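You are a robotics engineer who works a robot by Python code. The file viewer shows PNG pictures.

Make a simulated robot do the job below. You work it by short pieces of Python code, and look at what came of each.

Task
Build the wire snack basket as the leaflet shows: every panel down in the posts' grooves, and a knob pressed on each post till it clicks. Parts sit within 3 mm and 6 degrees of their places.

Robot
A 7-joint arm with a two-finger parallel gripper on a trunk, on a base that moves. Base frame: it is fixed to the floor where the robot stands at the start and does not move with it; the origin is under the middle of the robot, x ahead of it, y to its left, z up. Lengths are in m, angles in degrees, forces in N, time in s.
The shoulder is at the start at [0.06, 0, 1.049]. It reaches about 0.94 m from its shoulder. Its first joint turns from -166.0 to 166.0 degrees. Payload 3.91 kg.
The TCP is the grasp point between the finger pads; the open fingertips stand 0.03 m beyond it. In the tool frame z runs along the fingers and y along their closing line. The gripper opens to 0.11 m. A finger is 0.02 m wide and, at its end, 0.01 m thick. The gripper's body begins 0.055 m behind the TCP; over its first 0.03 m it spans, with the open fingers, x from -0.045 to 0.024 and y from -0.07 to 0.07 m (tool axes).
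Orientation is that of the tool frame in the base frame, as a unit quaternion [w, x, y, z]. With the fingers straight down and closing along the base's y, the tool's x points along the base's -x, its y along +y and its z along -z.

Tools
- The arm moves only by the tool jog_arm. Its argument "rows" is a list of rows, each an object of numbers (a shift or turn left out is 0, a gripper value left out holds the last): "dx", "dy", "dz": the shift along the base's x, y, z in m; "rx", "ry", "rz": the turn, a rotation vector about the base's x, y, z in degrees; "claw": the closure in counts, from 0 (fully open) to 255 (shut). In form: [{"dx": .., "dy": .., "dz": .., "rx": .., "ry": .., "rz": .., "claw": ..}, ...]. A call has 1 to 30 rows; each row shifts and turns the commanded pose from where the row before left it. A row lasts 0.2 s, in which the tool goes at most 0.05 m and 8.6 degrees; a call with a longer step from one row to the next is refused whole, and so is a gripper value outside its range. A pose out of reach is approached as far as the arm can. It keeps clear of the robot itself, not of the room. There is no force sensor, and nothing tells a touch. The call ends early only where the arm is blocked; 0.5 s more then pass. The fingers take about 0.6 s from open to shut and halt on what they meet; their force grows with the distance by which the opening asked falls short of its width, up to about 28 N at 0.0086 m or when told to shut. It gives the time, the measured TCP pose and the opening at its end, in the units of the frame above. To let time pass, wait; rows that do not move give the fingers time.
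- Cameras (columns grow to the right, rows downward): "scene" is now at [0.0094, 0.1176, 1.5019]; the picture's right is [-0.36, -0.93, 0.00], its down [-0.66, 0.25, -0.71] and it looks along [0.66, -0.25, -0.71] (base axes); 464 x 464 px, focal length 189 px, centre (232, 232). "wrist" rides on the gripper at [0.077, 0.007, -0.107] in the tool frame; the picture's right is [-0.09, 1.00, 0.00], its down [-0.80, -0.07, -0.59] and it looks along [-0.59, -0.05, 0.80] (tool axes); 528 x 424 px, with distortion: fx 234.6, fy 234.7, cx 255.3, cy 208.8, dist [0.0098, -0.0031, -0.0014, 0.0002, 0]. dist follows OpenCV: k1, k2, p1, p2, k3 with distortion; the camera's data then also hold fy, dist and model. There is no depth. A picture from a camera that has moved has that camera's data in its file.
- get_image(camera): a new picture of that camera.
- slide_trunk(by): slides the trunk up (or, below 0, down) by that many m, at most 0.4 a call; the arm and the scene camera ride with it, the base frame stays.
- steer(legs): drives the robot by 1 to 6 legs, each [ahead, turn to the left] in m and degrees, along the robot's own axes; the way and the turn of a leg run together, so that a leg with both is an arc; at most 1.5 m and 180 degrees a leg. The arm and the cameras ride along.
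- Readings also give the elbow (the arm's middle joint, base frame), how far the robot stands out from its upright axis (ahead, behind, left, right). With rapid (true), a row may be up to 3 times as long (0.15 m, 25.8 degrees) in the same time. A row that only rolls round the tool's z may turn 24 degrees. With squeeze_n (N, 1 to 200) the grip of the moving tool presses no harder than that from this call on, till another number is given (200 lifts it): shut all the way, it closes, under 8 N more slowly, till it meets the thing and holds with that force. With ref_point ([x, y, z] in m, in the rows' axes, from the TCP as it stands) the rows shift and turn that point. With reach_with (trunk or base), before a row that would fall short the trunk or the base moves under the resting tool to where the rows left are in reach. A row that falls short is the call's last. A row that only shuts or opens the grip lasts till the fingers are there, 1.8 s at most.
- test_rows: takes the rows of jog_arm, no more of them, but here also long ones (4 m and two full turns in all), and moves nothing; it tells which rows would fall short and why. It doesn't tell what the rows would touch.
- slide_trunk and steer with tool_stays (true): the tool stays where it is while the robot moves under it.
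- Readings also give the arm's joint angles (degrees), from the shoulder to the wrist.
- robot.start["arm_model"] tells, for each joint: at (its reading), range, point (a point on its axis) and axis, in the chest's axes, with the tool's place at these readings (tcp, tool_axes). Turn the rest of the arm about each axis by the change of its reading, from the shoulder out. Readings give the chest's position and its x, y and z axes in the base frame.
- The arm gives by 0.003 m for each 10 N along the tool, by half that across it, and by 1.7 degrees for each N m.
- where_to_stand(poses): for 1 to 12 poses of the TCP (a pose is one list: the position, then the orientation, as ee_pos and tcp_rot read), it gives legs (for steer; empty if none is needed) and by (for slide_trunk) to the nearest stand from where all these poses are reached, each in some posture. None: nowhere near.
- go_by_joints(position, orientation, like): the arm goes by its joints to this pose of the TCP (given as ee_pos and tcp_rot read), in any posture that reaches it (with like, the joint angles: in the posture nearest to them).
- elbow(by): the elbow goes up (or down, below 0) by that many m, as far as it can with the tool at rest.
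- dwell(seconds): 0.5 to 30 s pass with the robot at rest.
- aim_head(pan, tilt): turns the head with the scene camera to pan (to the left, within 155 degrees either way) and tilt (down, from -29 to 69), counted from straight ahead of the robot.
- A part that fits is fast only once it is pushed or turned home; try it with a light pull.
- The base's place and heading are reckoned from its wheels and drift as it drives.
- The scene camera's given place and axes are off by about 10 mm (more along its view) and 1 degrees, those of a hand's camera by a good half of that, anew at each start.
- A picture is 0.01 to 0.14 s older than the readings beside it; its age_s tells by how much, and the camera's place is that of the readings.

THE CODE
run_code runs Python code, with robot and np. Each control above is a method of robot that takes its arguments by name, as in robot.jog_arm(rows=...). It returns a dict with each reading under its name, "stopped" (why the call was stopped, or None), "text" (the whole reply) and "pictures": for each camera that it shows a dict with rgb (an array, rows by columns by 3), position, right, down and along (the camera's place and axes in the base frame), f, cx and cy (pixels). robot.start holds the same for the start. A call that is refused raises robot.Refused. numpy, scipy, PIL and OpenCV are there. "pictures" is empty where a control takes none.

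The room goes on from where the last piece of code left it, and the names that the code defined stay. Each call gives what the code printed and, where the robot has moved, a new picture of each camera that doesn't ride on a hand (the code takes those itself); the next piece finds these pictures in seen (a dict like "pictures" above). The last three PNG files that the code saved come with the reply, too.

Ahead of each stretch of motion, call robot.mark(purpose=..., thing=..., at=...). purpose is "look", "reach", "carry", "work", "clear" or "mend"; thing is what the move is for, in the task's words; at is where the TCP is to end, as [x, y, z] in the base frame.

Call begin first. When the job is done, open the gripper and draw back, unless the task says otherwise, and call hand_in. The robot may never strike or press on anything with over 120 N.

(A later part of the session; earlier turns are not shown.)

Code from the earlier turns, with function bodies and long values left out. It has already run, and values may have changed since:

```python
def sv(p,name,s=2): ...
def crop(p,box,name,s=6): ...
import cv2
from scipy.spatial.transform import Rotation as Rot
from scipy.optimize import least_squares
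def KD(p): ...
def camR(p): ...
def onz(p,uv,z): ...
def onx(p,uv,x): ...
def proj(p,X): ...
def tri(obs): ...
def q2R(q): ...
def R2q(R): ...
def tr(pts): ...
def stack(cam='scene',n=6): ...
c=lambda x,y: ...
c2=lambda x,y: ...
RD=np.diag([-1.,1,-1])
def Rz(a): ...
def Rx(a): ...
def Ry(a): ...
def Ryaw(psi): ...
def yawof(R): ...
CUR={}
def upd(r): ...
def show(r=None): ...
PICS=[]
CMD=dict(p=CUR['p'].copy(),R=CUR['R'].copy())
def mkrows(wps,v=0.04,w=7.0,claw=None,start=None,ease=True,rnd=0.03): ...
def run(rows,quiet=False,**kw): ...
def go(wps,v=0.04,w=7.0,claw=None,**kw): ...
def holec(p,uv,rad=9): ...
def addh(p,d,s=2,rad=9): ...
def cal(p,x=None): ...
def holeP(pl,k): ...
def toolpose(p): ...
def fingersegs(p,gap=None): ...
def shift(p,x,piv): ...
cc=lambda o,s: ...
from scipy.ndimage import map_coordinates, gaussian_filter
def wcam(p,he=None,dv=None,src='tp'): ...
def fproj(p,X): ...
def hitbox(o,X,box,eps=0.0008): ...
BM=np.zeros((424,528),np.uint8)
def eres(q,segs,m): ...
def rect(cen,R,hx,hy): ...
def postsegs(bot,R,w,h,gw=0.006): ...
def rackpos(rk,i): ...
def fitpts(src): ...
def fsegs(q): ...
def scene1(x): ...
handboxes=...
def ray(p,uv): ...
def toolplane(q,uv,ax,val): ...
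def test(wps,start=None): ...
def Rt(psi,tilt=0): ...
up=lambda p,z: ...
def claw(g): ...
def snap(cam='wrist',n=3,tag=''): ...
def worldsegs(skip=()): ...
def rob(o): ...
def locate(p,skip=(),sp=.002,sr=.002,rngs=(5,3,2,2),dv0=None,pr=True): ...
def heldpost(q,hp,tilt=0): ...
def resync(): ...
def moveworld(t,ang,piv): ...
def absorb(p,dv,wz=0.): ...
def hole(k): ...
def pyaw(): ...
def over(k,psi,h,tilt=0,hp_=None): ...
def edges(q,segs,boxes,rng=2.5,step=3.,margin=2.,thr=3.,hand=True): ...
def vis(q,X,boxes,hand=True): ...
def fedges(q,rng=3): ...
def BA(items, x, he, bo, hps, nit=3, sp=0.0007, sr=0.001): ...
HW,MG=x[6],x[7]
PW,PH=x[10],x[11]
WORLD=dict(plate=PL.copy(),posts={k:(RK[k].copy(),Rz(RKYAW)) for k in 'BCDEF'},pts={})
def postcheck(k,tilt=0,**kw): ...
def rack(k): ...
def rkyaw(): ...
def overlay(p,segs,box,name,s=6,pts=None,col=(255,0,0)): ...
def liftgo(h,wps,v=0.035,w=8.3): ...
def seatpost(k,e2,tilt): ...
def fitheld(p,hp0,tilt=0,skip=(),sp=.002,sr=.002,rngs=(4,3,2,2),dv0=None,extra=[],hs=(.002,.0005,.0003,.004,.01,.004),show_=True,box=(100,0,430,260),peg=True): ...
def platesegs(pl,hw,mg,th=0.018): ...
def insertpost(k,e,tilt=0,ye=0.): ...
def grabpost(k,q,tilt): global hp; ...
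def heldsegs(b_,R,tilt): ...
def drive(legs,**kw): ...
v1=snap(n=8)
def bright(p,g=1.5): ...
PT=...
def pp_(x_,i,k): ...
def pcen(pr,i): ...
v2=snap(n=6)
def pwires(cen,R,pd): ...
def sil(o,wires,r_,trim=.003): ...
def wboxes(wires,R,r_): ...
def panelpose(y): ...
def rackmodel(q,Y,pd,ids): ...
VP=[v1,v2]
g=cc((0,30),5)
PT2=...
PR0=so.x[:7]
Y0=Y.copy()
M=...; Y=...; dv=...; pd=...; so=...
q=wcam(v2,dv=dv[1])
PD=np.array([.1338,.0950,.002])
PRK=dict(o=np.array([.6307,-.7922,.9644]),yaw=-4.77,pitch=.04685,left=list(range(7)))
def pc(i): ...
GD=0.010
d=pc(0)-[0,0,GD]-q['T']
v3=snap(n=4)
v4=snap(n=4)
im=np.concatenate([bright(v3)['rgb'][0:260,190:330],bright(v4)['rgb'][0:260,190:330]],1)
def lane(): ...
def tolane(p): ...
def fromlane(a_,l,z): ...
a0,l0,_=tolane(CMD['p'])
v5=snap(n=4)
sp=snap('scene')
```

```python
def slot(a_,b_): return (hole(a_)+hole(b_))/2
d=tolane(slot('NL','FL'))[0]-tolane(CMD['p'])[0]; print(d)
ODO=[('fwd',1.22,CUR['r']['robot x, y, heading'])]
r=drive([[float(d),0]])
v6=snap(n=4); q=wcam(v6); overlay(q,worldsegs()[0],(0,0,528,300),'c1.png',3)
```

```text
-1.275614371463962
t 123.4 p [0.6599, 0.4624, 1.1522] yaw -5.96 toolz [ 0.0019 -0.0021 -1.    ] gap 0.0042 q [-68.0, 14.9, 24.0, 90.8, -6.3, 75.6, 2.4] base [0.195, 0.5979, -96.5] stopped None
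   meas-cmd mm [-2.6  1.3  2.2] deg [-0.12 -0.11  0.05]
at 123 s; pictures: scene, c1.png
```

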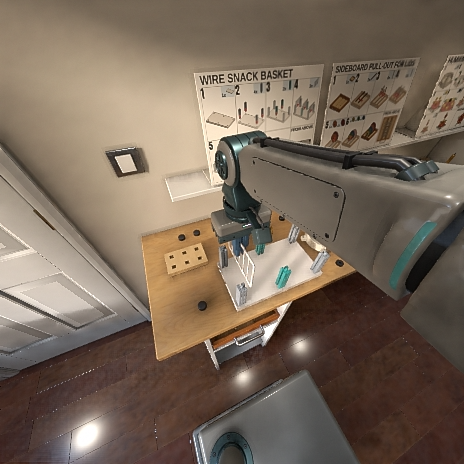

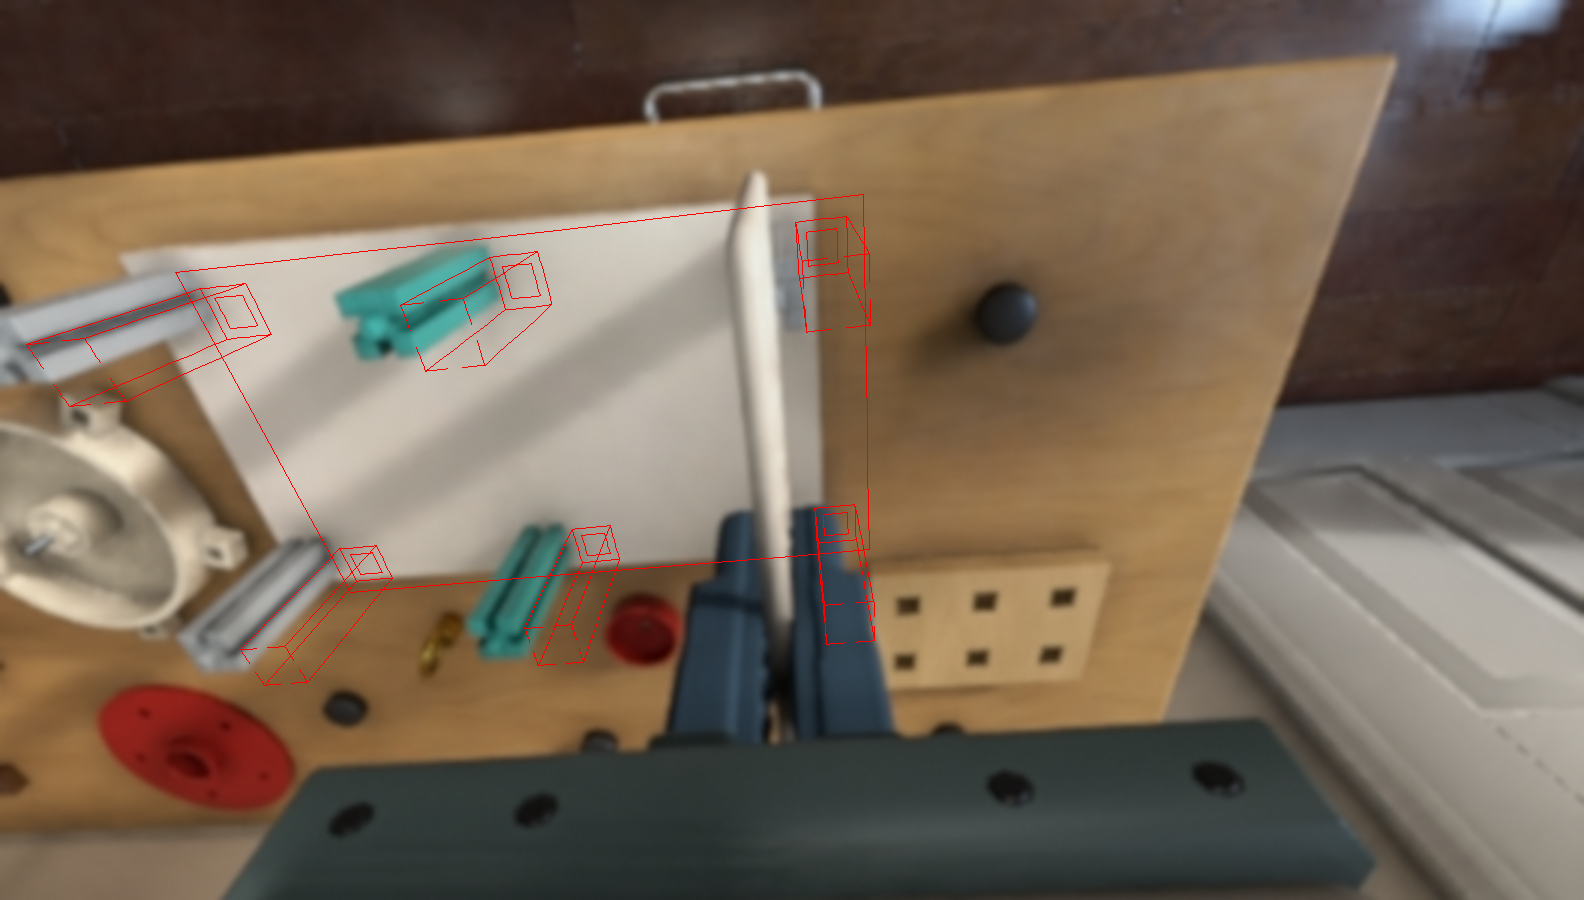

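```python
def coarse(p,S,B,rx=.03,ry=.045,rt=3.,verbose=True):
    q=wcam(p); X=[];D=[]
    for A,Bq in S:
        n=max(1,int(np.linalg.norm(Bq-A)/.008)); t=(np.arange(n)+.5)/n; X.append(A+t[:,None]*(Bq-A)); D.append(np.tile((Bq-A)/np.linalg.norm(Bq-A),(n,1)))
    X=np.concatenate(X);D=np.concatenate(D); ok=np.ones(len(X),bool)
    for b_ in B: ok&=~hitbox(q['position'],X,b_)
    X=X[ok];D=D[ok]; im=np.log(p['rgb'].astype(float)+12)
    # mask of the hand and of what it holds
    yy,xx=np.mgrid[0:424:2,0:528:2]; K,Dd=KD(q); n=cv2.undistortPoints(np.c_[xx.ravel(),yy.ravel()].astype(float)[:,None],K,Dd)[:,0]
    far=q['position']+np.c_[n,np.ones(len(n))]@np.array([q['right'],q['down'],q['along']]); msk=np.zeros(len(far),bool)
    for b_ in handboxes(q)+heldboxes(q): msk|=hitbox(q['position'],far,b_)
    msk=cv2.resize(msk.reshape(xx.shape).astype(np.uint8),(528,424),interpolation=cv2.INTER_NEAREST)|BM
    best=np.zeros(3)
    for sg,rngs,steps in ((2.,(rx,ry,rt),(.004,.004,1.)),(1.,(.004,.004,1.),(.001,.001,.25))):
        gx=gaussian_filter(im,(sg,sg,0),order=(0,1,0))*(1-msk)[...,None];gy=gaussian_filter(im,(sg,sg,0),order=(1,0,0))*(1-msk)[...,None]; res_=[]
        piv=q['T']
        for th in best[2]+np.arange(-rngs[2],rngs[2]+1e-6,steps[2]):
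            Xr=piv+(X-piv)@Rz(th).T; Dr=D@Rz(th).T; u0=fproj(q,Xr+[best[0],best[1],0]); u1=fproj(q,Xr+Dr*1e-3+[best[0],best[1],0]); t=u1-u0; t/=np.linalg.norm(t,axis=1)[:,None]+1e-12
            for dx in best[0]+np.arange(-rngs[0],rngs[0]+1e-6,steps[0]):
                for dy in best[1]+np.arange(-rngs[1],rngs[1]+1e-6,steps[1]):
                    u=np.round(fproj(q,Xr+[dx,dy,0])).astype(int); k=(u[:,0]>=0)&(u[:,0]<528)&(u[:,1]>=0)&(u[:,1]<424); uu=u[k];tt=t[k]
                    gn=np.linalg.norm(-tt[:,1:]*gx[uu[:,1],uu[:,0]]+tt[:,:1]*gy[uu[:,1],uu[:,0]],axis=1); gt=np.linalg.norm(tt[:,:1]*gx[uu[:,1],uu[:,0]]+tt[:,1:]*gy[uu[:,1],uu[:,0]],axis=1)
                    res_.append((np.minimum(np.maximum(gn-gt,0),.15/sg).sum(),dx,dy,th))
        res_.sort(reverse=True); best=np.array(res_[0][1:])
        if verbose: print('coarse',np.round(res_[0],4))
    return best,piv
HELD=dict(kind='panel',h=np.array([0,0,-GD,0,0,0.]))
def heldpanel(q,h):
    return q['T']+q['TR']@h[:3],q['TR']@Rot.from_rotvec(h[3:]).as_matrix()@RD
def heldboxes(q):
    if HELD['kind']=='panel':
        cen,R=heldpanel(q,HELD['h']); return [(cen-R[:,2]*PD[1]/2,R,(PD[0]/2+.005,.005,PD[1]/2+.005))]
    return []
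WORLD['panels']={}
_mw=moveworld
def moveworld(t,ang,piv):
    _mw(t,ang,piv); PRK['o']=piv+Rz(ang)@(PRK['o']-piv)+t; PRK['yaw']+=ang
def panelat(a_,b_):
    A,B=hole(a_),hole(b_); d=B-A; return (A+B)/2+[0,0,PD[1]+PD[2]],Rz(np.degrees(np.arctan2(d[1],d[0])))
def worldsegs(skip=(),o=None):
    pl=WORLD['plate']; S=rect(np.array(pl[:3]),Rz(pl[3]),pl[4]/2+MG,pl[5]+MG);B=[]
    for k,(b_,R) in WORLD['posts'].items():
        if k in skip: continue
        s_,bx=postsegs(b_,R,PW,PH,gw=.009);S+=s_;B.append(bx)
    for k in WORLD['panels']:
        cen,R=panelat(*k); w_=pwires(cen,R,PD); B+=wboxes(w_,R,PD[2]+.0015)
    return S,B
def locate(p,skip=(),sp=.002,sr=.002,rngs=(4,3,2,2),dv0=None,pr=True,SB=None):
    dv=np.zeros(6) if dv0 is None else dv0
    for rng in rngs:
        q=wcam(p,dv=dv); S,B=SB(q) if SB else worldsegs(skip)
        m=edges(q,S,B+heldboxes(q),rng=rng)
        so=least_squares(lambda d:np.r_[rob(eres(wcam(p,dv=d),S,m)/.6),d[:3]/sp,d[3:]/sr],dv,x_scale=.01);dv=so.x
    q=wcam(p,dv=dv); e=eres(q,S,m)
    if pr: print('n',len(e),'mad px %.2f'%np.median(abs(e)),'vis-read mm',(dv[:3]*1000).round(1),'deg',np.degrees(dv[3:]).round(2),'vis-cmd',((q['T']-p.get('cp',q['T']))*1000).round(1),'sd',(np.sqrt(np.diag(np.linalg.inv(so.jac.T@so.jac)))*1000).round(2))
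    p['dv']=dv; return q,S,m
def reloc(p,SB=None,**kw):
    S,B=SB(wcam(p)) if SB else worldsegs(); best,piv=coarse(p,S,B,**kw); moveworld(np.array([best[0],best[1],0]),best[2],piv)
    q,S,m=locate(p,sp=np.array([.01,.01,.002]),sr=np.array([.002,.002,.02]),rngs=(2.5,2,1.5),SB=SB); absorb(p,p['dv'])
    p['dv']=p['dv']*[0,0,1,1,1,0]
    return locate(p,rngs=(1.5,),dv0=p['dv'],SB=SB)
q,S,m=reloc(v6); overlay(q,S,(0,0,528,300),'c1.png',3,pts=m[2]); print(WORLD['plate'])
```

```text
coarse [16.8331 -0.002  -0.025  -2.    ]
coarse [34.4816 -0.005  -0.025  -1.5   ]
n 353 mad px 0.20 vis-read mm [-0.9 -0.2 -0.4] deg [-0.1  -0.05  0.18] vis-cmd [-3.5  1.1  1.8] sd [0.31 0.3  0.37 1.11 1.13 0.63]
n 352 mad px 0.20 vis-read mm [-0.   0.  -0.4] deg [-0.1  -0.05 -0.  ] vis-cmd [-2.6  1.3  1.8] sd [0.3  0.29 0.37 1.1  1.12 0.6 ]
[ 0.6929  0.306   0.879  -6.7736  0.1505  0.15  ]
at 123 s; pictures: c1.png
```

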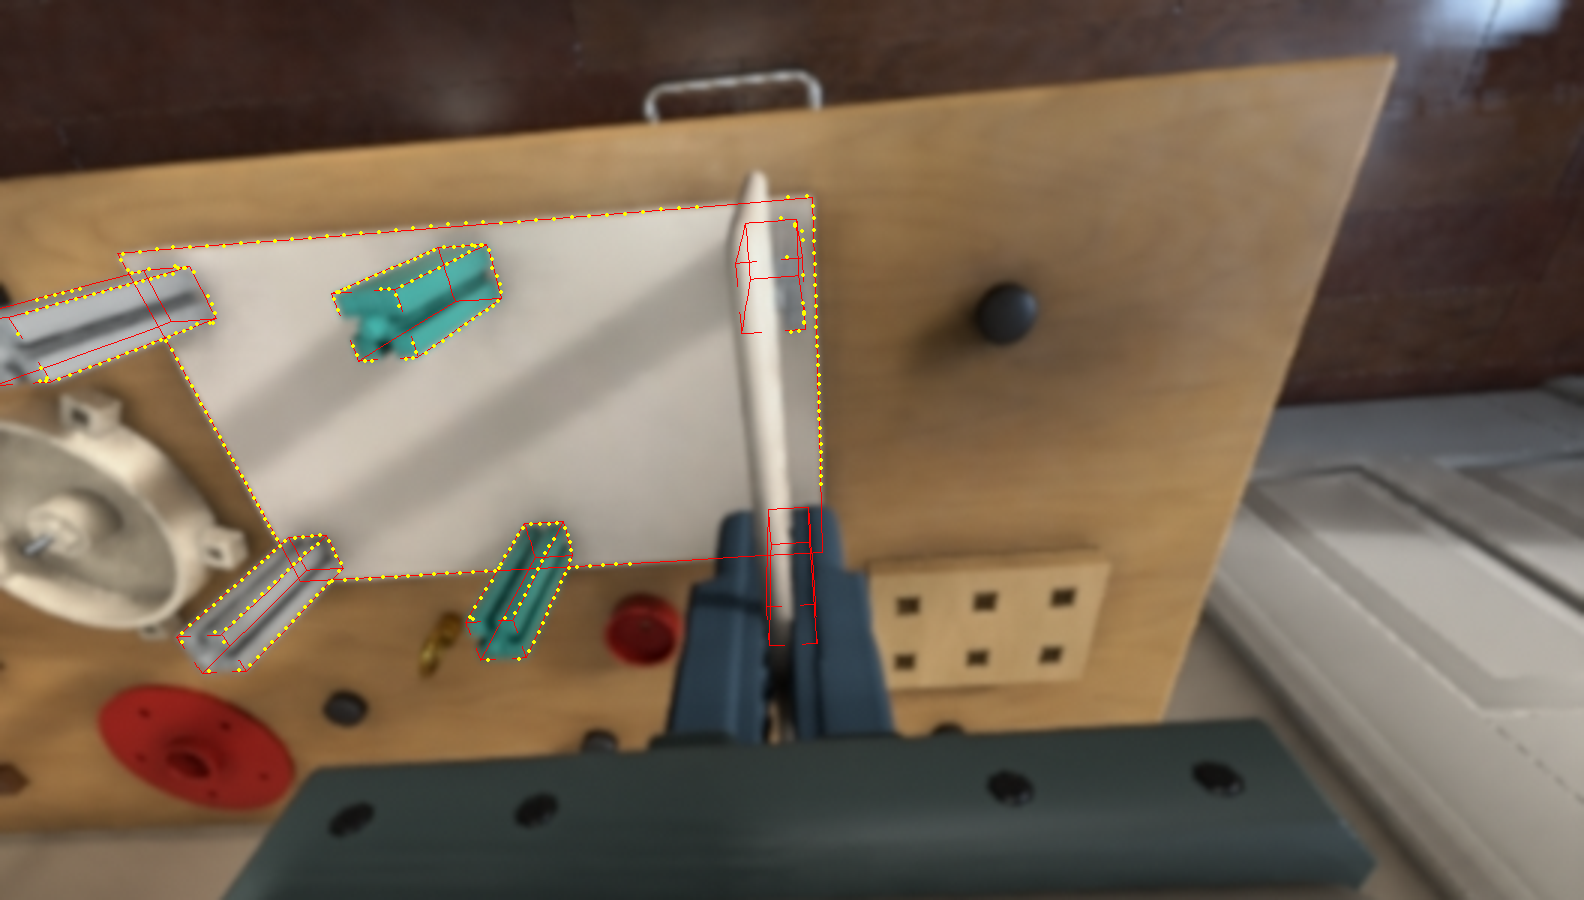

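```python
def heldpsegs(q,h):
    cen,R=heldpanel(q,h); w_=pwires(cen,R,PD); o=q['position']; r_=PD[2]
    S=sil(o,[w_[0],w_[1],w_[3]],r_,trim=.001)
    # rounded end at the near bottom corner
    C=w_[1][1]; v=(C-o)/np.linalg.norm(C-o); e1=-R[:,0]-v*(-R[:,0]@v); e1/=np.linalg.norm(e1); e2=np.cross(v,e1)
    for a_ in (-40,0,40):
        n=e1*np.cos(np.radians(a_))+e2*np.sin(np.radians(a_)); t=np.cross(v,n); S.append((C+n*r_-t*.0006,C+n*r_+t*.0006))
    return S,w_
def wirehit(o,X,wires,r_):
    """does the line of sight to X pass through one of the wires (in front of or behind X)"""
    d=X-o; d/=np.linalg.norm(d,axis=1)[:,None]; out=np.zeros(len(X),bool)
    for A,B in wires:
        P=A+np.linspace(0,1,120)[:,None]*(B-A)-o; t=d@P.T; out|=(((P**2).sum(1)[None]-t**2).min(1)<r_**2)
    return out
def fitpanel(p,h0,name='c2.png',hs=(.003,.0004,.0004,.01,.001,.003)):
    q=wcam(p); h=h0.copy()
    for rng in (3,2,1.5,1.5):
        S,w_=heldpsegs(q,h); m=edges(q,S,[],rng=rng,step=2,margin=.2,hand=False,thr=2.)
        Sa=np.array(S); X=Sa[m[0],0]+m[1][:,None]*(Sa[m[0],1]-Sa[m[0],0]); Xt=(X-q['T'])@q['TR']
        keep=~wirehit(q['position'],X,[w_[0],w_[1],w_[3]],PD[2]*.9)&(m[2][:,1]<205); keep&=~((m[0]>=4)&(m[0]<6)&(m[2][:,1]>160))
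        m=tuple(a_[keep] for a_ in m); wt=np.where(m[0]>=6,2.,1.)
        so=least_squares(lambda y:np.r_[rob(eres(q,heldpsegs(q,y)[0],m)/.6)*wt,(y-h0)/hs],h,x_scale=.01);h=so.x
    S,w_=heldpsegs(q,h); e=eres(q,S,m); nb=(w_[1][1]-q['T'])@q['TR']; fb=(w_[2][1]-q['T'])@q['TR']
    print('held',(h[:3]*1000).round(2),np.degrees(h[3:]).round(2),'near bottom',(nb*1000).round(2),'far bottom',(fb*1000).round(2),'res',[round(float(np.median(e[m[0]==i])),2) if (m[0]==i).any() else None for i in range(len(S))])
    if name: overlay(bright(q,1.2),S,(220,40,290,200),name,7,pts=m[2])
    return h
for p,n_ in ((v4,'c1.png'),(v5,'c2.png'),(v6,'c3.png')): h=fitpanel(p,np.array([0,0,-GD,0,0,0.]),n_)
```

```text
held [ -1.63   0.13 -10.01] [0.43 0.01 0.14] near bottom [65.29 -0.41 84.98] far bottom [-68.51  -0.75  85.  ] res [None, -0.08, -0.92, 0.08, -0.18, None, -0.47, 0.22, 0.06]
held [-0.23  0.12 -9.95] [ 0.9  -0.01  0.07] near bottom [66.65 -1.29 85.06] far bottom [-67.15  -1.45  85.02] res [None, 0.1, 0.41, 0.14, -0.48, None, -0.28, -0.1, 0.2]
held [ -0.86  -0.57 -10.  ] [-0.36 -0.01  0.1 ] near bottom [66.02  0.15 85.02] far bottom [-67.78  -0.08  84.99] res [None, 0.04, -0.83, -0.12, -0.18, None, -0.62, 0.21, 0.07]
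at 123 s; pictures: c1.png, c2.png, c3.png
```

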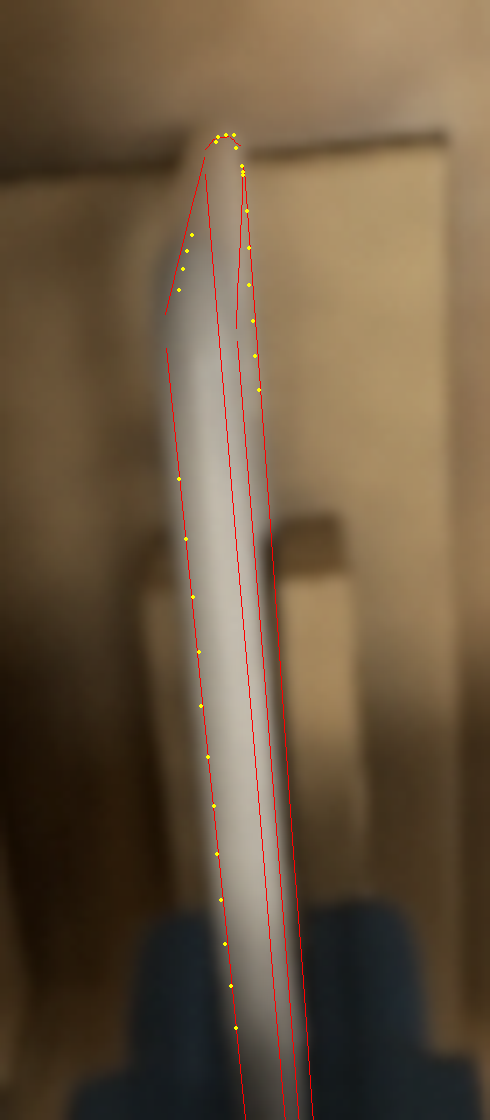

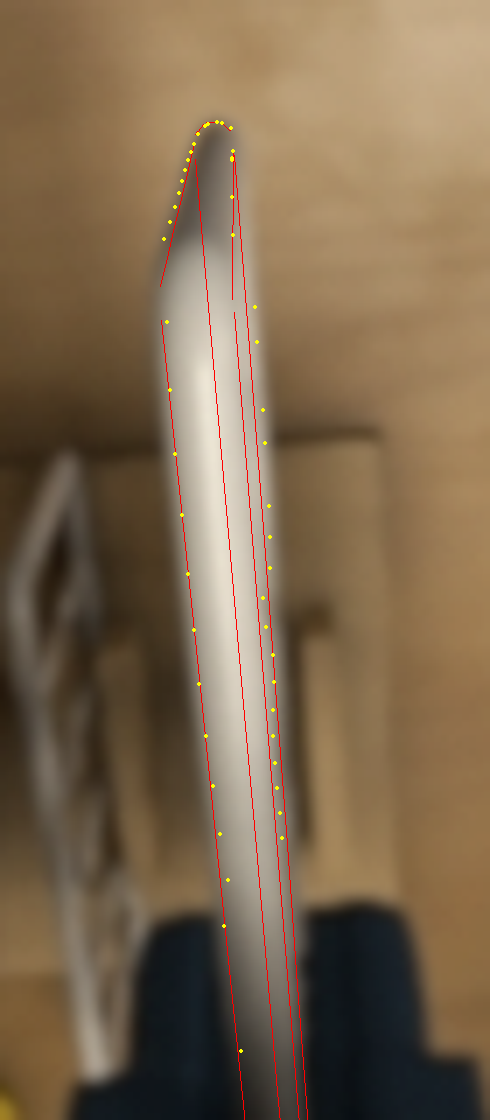

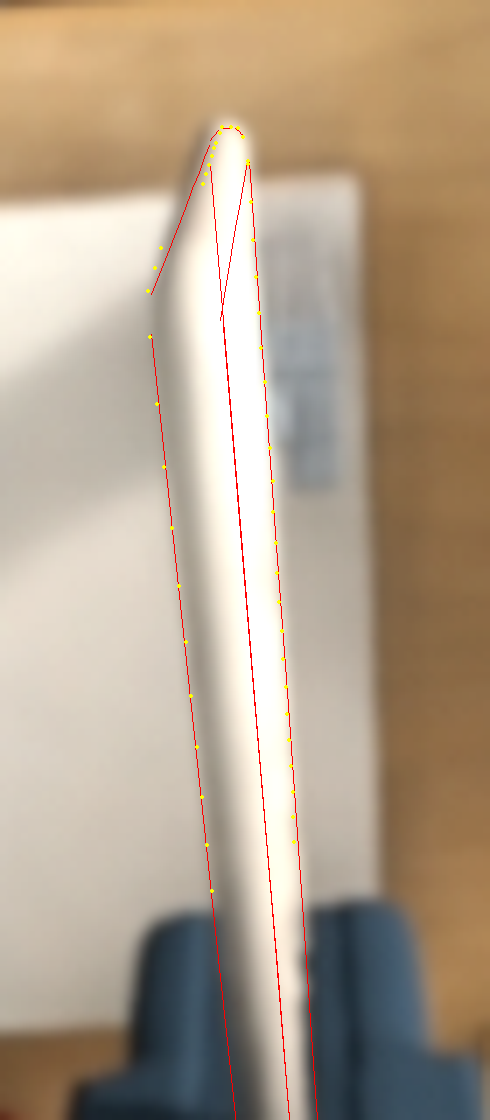

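```python
HELD['h']=np.array([-.0005,0,-GD,.003,0,0])
def ptarget(key,psi,hgt):
    """TCP pose with the held panel hgt above its seat"""
    cen=slot(*key)+[0,0,PD[1]+PD[2]+hgt]; h=HELD['h']
    R=Rt(pyaw()+psi)@Rot.from_rotvec(h[3:]).as_matrix().T
    return cen-R@h[:3],R
def perr(q,key):
    cen,R=heldpanel(q,HELD['h']); w_=pwires(cen,R,PD); Rp=Rz(pyaw()); o=slot(*key)
    bot=(w_[3][0]+w_[3][1])/2-[0,0,PD[2]]; ye=(np.degrees(np.arctan2(R[1,0],R[0,0]))-pyaw()+45)%90-45
    print('   bottom-seat mm',((bot-o)*1000).round(2),'top',((cen-o)*1000)[:2].round(2),'yaw err %.2f'%ye,'up',R[:,2])
    return bot-o,ye,R
def pcheck(key,name='c1.png',n=3):
    p=snap(n=n); q,S,m=locate(p); e,ye,R=perr(q,key)
    if name: overlay(q,S+heldpsegs(q,HELD['h'])[0][:4],(60,0,460,260),name,4,pts=m[2])
    return e,ye,R,q
CMD['p']=CMD['p']+[-.0026,.0013,.0015]
key=('NL','FL'); P,R=ptarget(key,0,.117)
r=go([(P+[-.003,0,.02],R),(P,R)],v=0.025)
e,ye,Rp,q=pcheck(key); crop(bright(PICS[-1],1.1),(215,30,295,130),'c2.png',12)
```

```text
t 125.5 p [0.7119, 0.4549, 1.0824] yaw -6.42 toolz [-0.0001 -0.002  -1.    ] gap 0.0042 q [-70.7, 25.3, 23.2, 87.6, -10.5, 69.2, 5.7] base [0.195, 0.5978, -96.5] stopped None
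   meas-cmd mm [ 1.8 -0.2 -0.6] deg [-0.29  0.03  0.35]
n 385 mad px 0.22 vis-read mm [-0.2 -0.4  0.3] deg [-0.07  0.04  0.13] vis-cmd [ 1.6 -0.6 -0.3] sd [0.14 0.13 0.22 0.74 0.78 0.41]
   bottom-seat mm [  1.45  -1.18 116.68] top [ 1.57 -0.54] yaw err 0.38 up [0.0013 0.0068 1.    ]
at 126 s; pictures: scene, c1.png, c2.png
```

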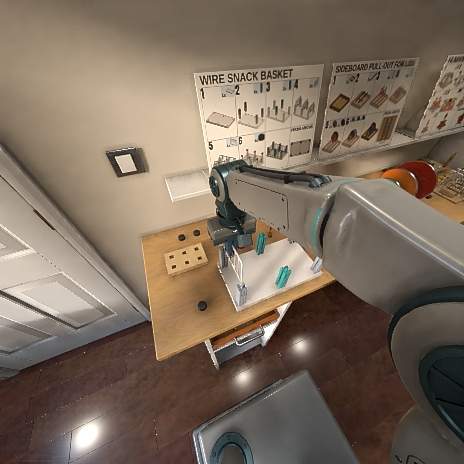

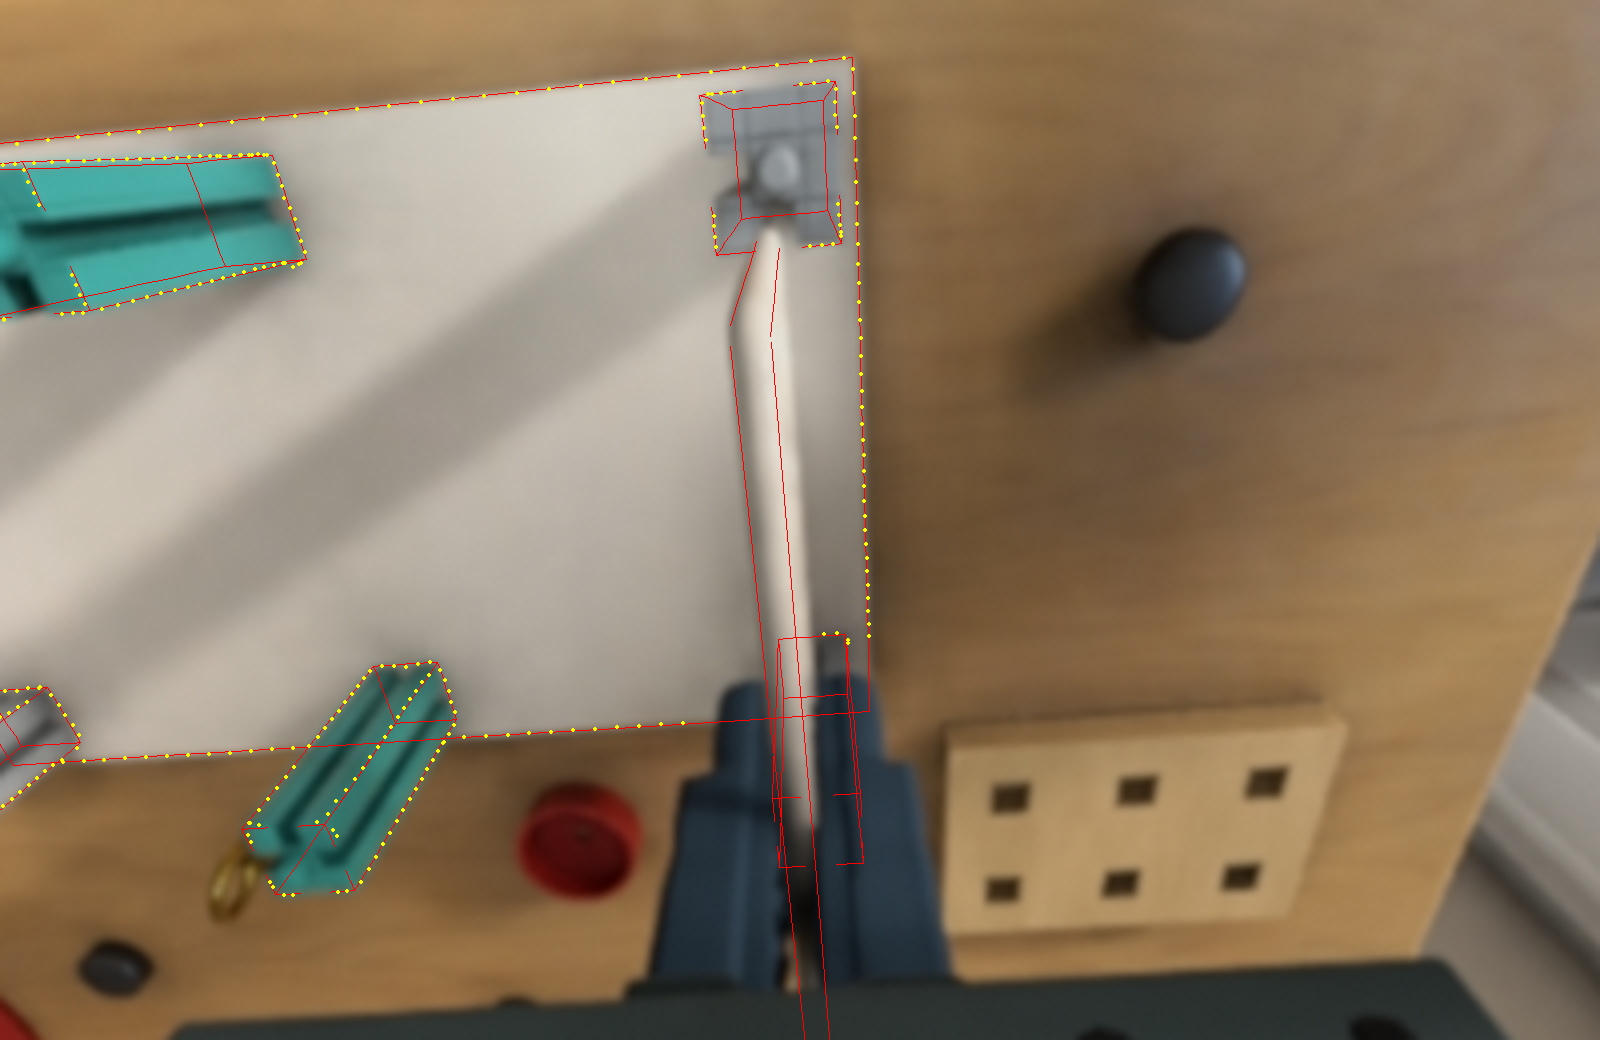

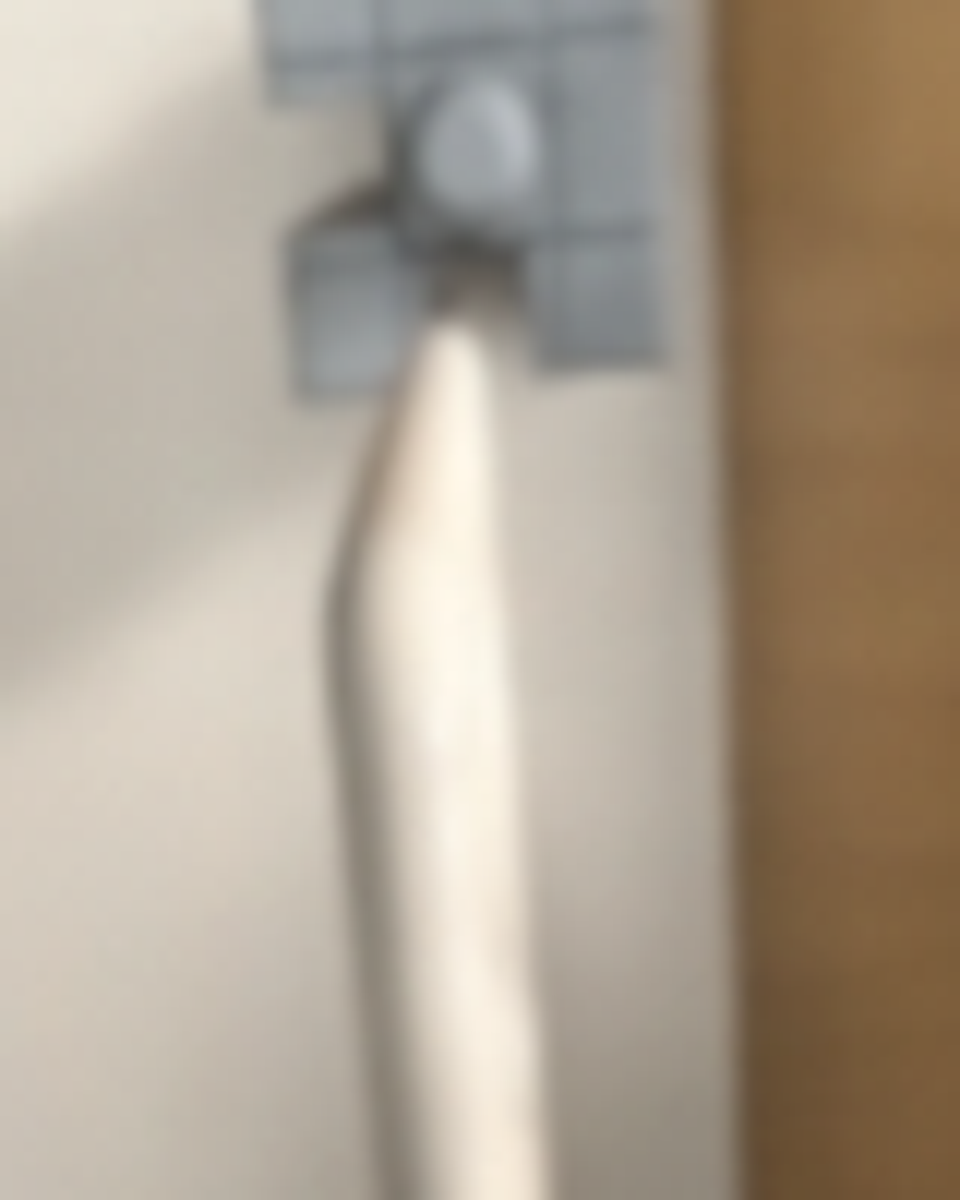

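```python
def pcorr(q,key,psi,hgt,gain=1.,rg=.8):
    P,R=ptarget(key,psi,hgt); rv=Rot.from_matrix(R@q['TR'].T).as_rotvec()*rg; dR=Rot.from_rotvec(rv).as_matrix()
    # keep the bottom rail on target with the rotation really applied
    bt=HELD['h'][:3]+Rot.from_rotvec(HELD['h'][3:]).as_matrix()@np.array([0,0,PD[1]])
    d=(P+R@bt)-(q['T']+dR@q['TR']@bt); d[:2]*=gain
    return CMD['p']+d,dR@CMD['R']
r=go([pcorr(q,key,0,.107)],v=0.01)
e,ye,Rp,q=pcheck(key,None); crop(bright(PICS[-1],1.1),(215,30,295,130),'c2.png',8)
if np.abs(e[:2]).max()<.0009:
    P,R=pcorr(q,key,0,.088,gain=.7,rg=0); r=go([(up(P,CMD['p'][2]-.003),R),(P,R)],v=0.007)
    e,ye,Rp,q=pcheck(key); crop(bright(PICS[-1],1.1),(215,30,295,130),'c3.png',8)
```

```text
t 126.2 p [0.7099, 0.4557, 1.073] yaw -7.00 toolz [ 0.0044  0.0057 -1.    ] gap 0.0042 q [-70.4, 25.3, 23.2, 89.2, -10.1, 67.4, 6.1] base [0.195, 0.5978, -96.5] stopped None
   meas-cmd mm [ 1.3 -0.1 -0.3] deg [-0.15 -0.17  0.08]
n 384 mad px 0.22 vis-read mm [-0.4 -0.9  0. ] deg [-0.04  0.07  0.09] vis-cmd [ 1.  -1.  -0.3] sd [0.13 0.13 0.21 0.74 0.8  0.41]
   bottom-seat mm [ -0.36  -0.15 107.03] top [-0.59 -0.28] yaw err -0.14 up [-0.0024 -0.0013  1.    ]
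t 127.4 p [0.7087, 0.4555, 1.0538] yaw -7.00 toolz [ 0.0044  0.0057 -1.    ] gap 0.0042 q [-70.4, 26.1, 23.0, 91.2, -10.6, 64.6, 6.4] base [0.195, 0.5978, -96.5] stopped None
   meas-cmd mm [-0.1 -0.4 -0.5] deg [-0.15 -0.17  0.08]
n 400 mad px 0.29 vis-read mm [0.3 0.4 0.8] deg [-0.08  0.06  0.06] vis-cmd [ 0.2 -0.   0.2] sd [0.12 0.11 0.2  0.73 0.77 0.39]
   bottom-seat mm [-0.86  0.87 88.55] top [-1.15  0.79] yaw err -0.10 up [-0.003  -0.0008  1.    ]
at 127 s; pictures: scene, c2.png, c1.png, c3.png
```

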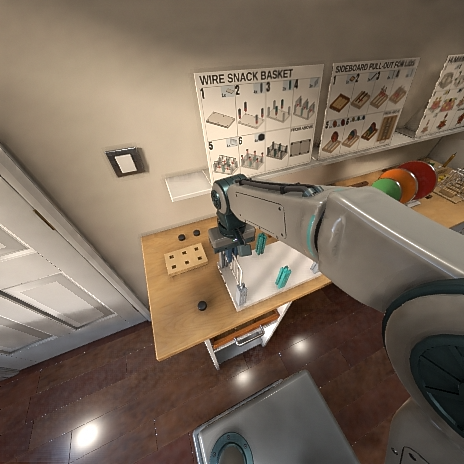

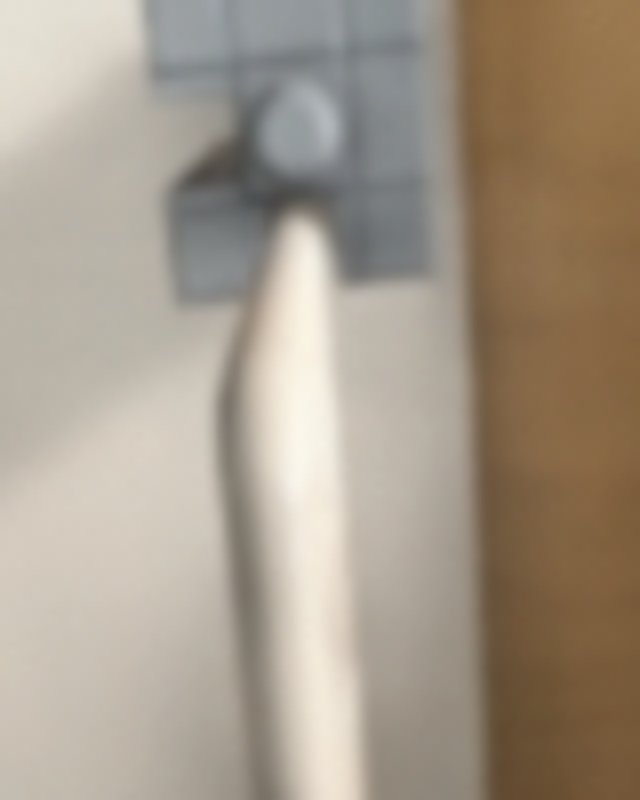

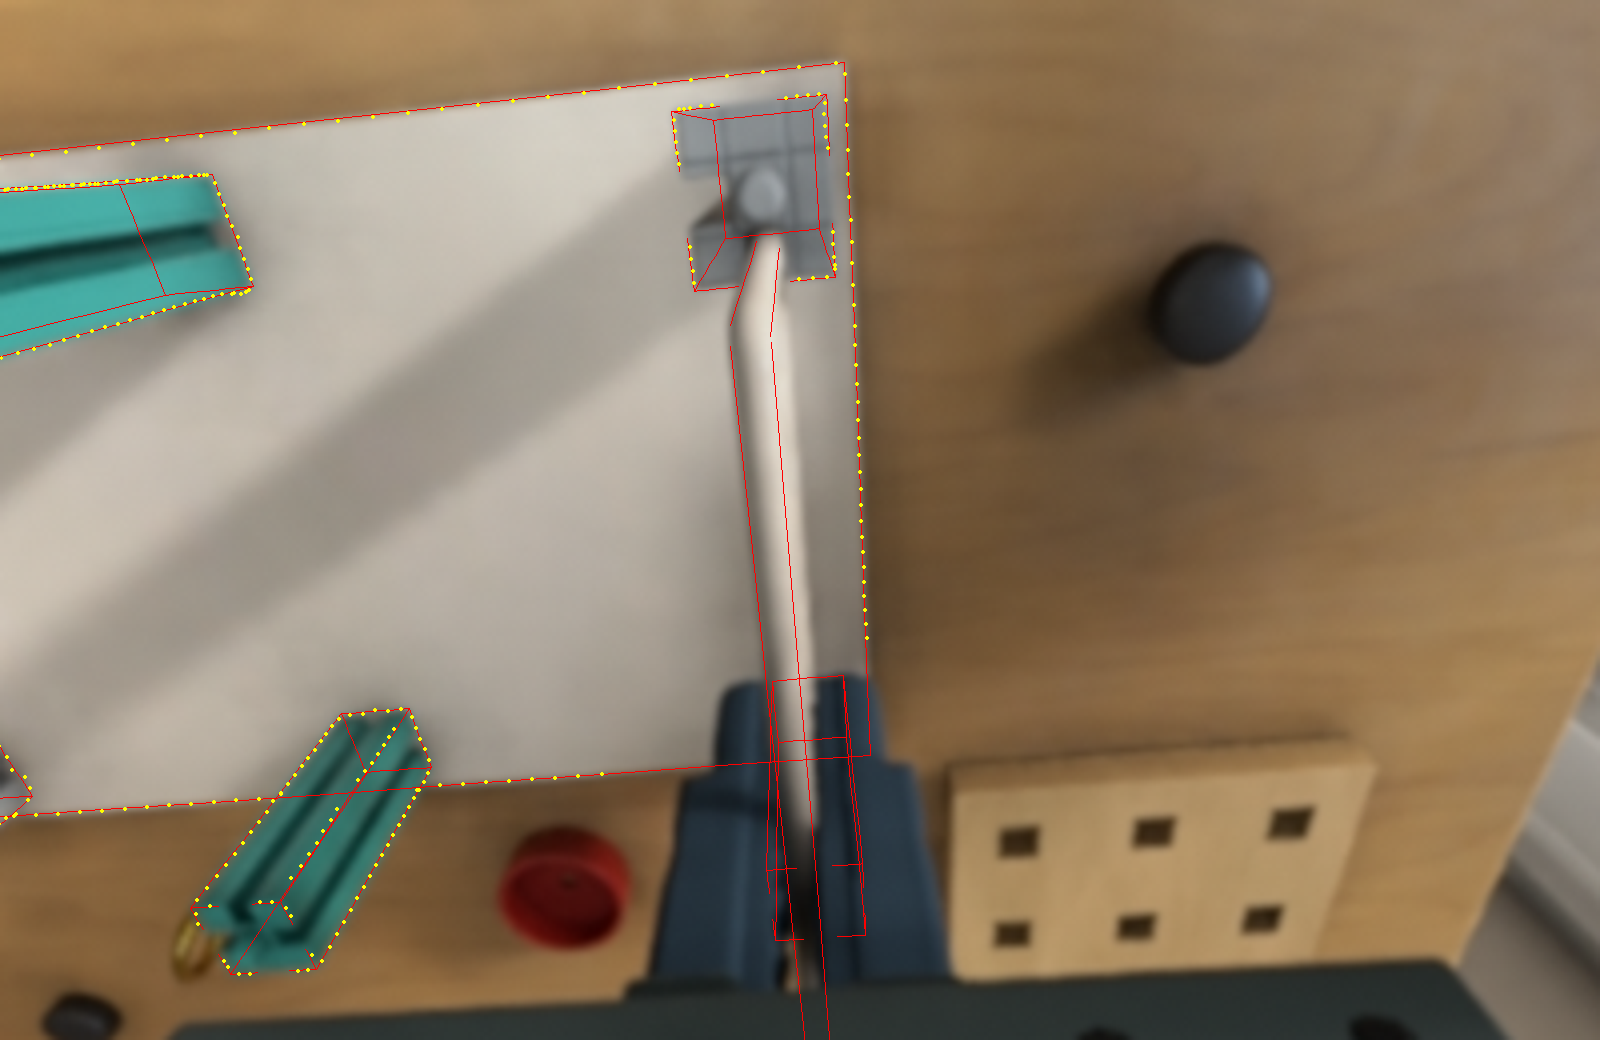

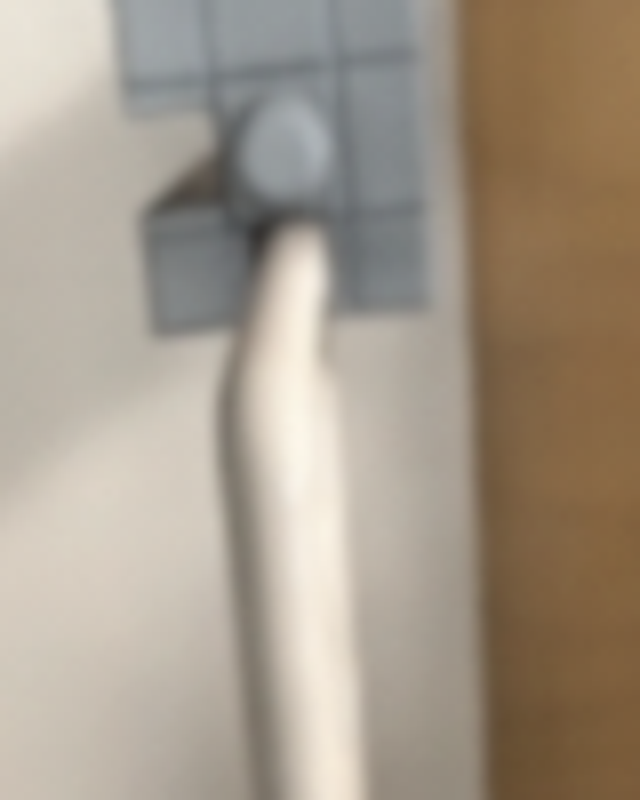

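```python
robot.mark(purpose='work',thing='wire panel',at=ptarget(key,0,0)[0].tolist())
P,R=pcorr(q,key,0,.045,gain=.9,rg=0); r=go([(up(P,CMD['p'][2]-.008),R),(P,R)],v=0.012)
e,ye,Rp,q=pcheck(key,None)
if e[2]<.047:
    P,R=pcorr(q,key,0,-.002,gain=.8,rg=0); r=go([(up(P,CMD['p'][2]-.008),R),(P,R)],v=0.012)
    e,ye,Rp,q=pcheck(key)
```

```text
t 128.8 p [0.7107, 0.4539, 1.0101] yaw -7.00 toolz [ 0.0044  0.0057 -1.    ] gap 0.0042 q [-70.8, 29.0, 22.3, 94.3, -11.9, 58.9, 7.3] base [0.195, 0.5978, -96.5] stopped None
   meas-cmd mm [ 1.1 -1.2 -0.7] deg [-0.15 -0.17  0.08]
n 309 mad px 0.27 vis-read mm [-0.4  0.   0.2] deg [-0.18  0.04  0.03] vis-cmd [ 0.7 -1.2 -0.4] sd [0.07 0.11 0.26 0.87 0.76 0.37]
   bottom-seat mm [ 0.49 -1.2  44.3 ] top [ 0.21 -1.13] yaw err -0.15 up [-0.0029  0.0007  1.    ]
t 130.0 p [0.7089, 0.4549, 0.969] yaw -7.00 toolz [ 0.0064  0.0056 -1.    ] gap 0.0042 q [-71.5, 32.1, 21.5, 97.0, -13.6, 53.3, 8.7] base [0.195, 0.5978, -96.5] stopped None
   meas-cmd mm [-0.3 -1.2  4.5] deg [-0.16 -0.28  0.08]
n 280 mad px 0.26 vis-read mm [ 0.6 -0.4 -0.5] deg [-0.1   0.12  0.05] vis-cmd [ 0.3 -1.5  4. ] sd [0.03 0.04 0.16 0.61 0.68 0.37]
   bottom-seat mm [-0.35 -0.46  2.48] top [-0.6  -0.55] yaw err -0.16 up [-0.0027 -0.0009  1.    ]
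at 130 s; pictures: scene, c1.png
```

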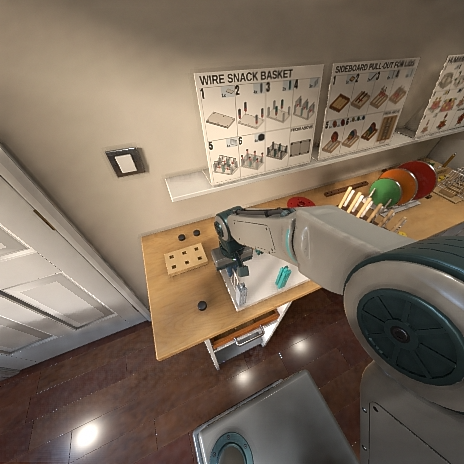

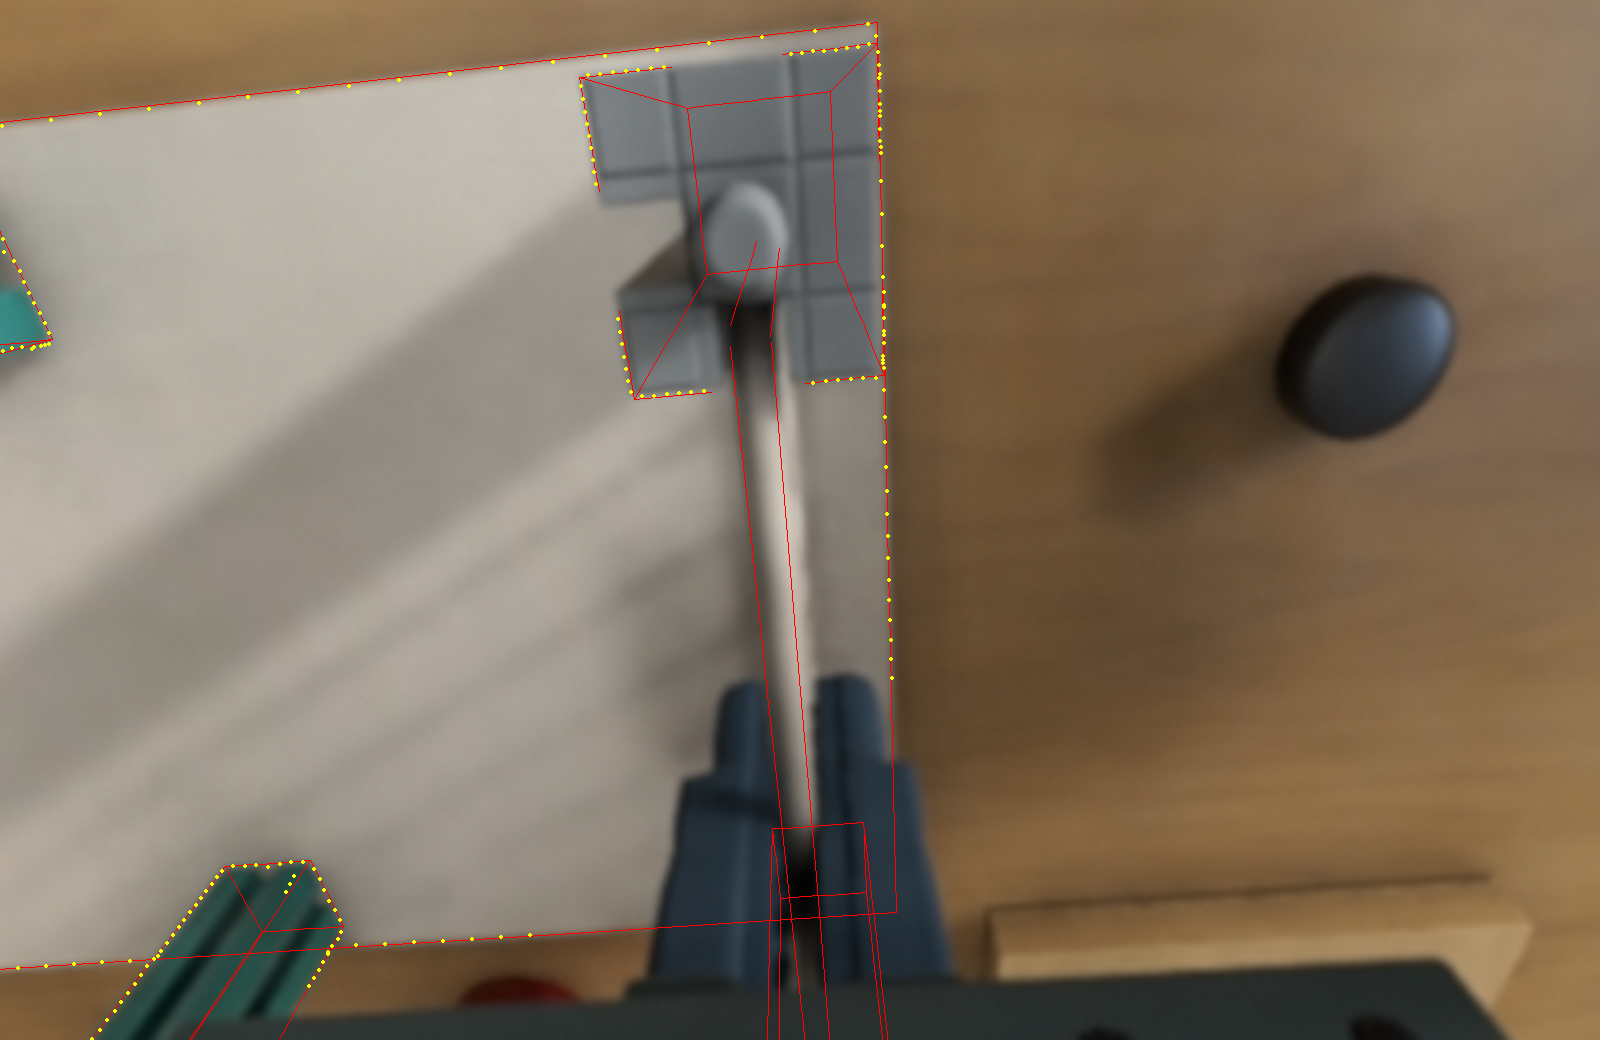

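```python
robot.mark(purpose='clear',thing='wire panel',at=fromlane(tolane(CMD['p'])[0],.48,1.15).tolist())
r=run([dict(dz=.003,claw=claw(0.03)),dict(dz=0.)],quiet=True)
HELD['kind']=None; WORLD['panels'][key]=1
a0,l0,_=tolane(CMD['p'])
r=liftgo(.045,[(fromlane(a0+.01,l0,1.08),CMD['R']),(fromlane(.10,.50,1.13),Rt(PRK['yaw']))])
p=snap(n=5); q,S,m=locate(p); cen,R=panelat(*key); overlay(bright(q,1.1),sil(q['position'],pwires(cen,R,PD),PD[2]),(200,30,380,250),'c1.png',6)
sp=snap('scene'); crop(sp,(190,220,340,330),'c2.png',8)
```

```text
t 133.0 p [0.682, 0.4385, 1.131] yaw -6.65 toolz [ 0.0019 -0.0021 -1.    ] gap 0.0302 q [-66.6, 19.5, 24.3, 88.2, -8.3, 73.9, 2.2] base [0.195, 0.5978, -96.5] stopped None
   meas-cmd mm [ 1.5 -3.3  1. ] deg [-0.12 -0.11 -0.2 ]
n 404 mad px 0.20 vis-read mm [-0.5  0.9 -0.2] deg [-0.09 -0.01  0.05] vis-cmd [ 1.  -2.4  0.8] sd [0.23 0.22 0.28 0.92 0.99 0.47]
at 133 s; pictures: scene, c1.png, c2.png
```

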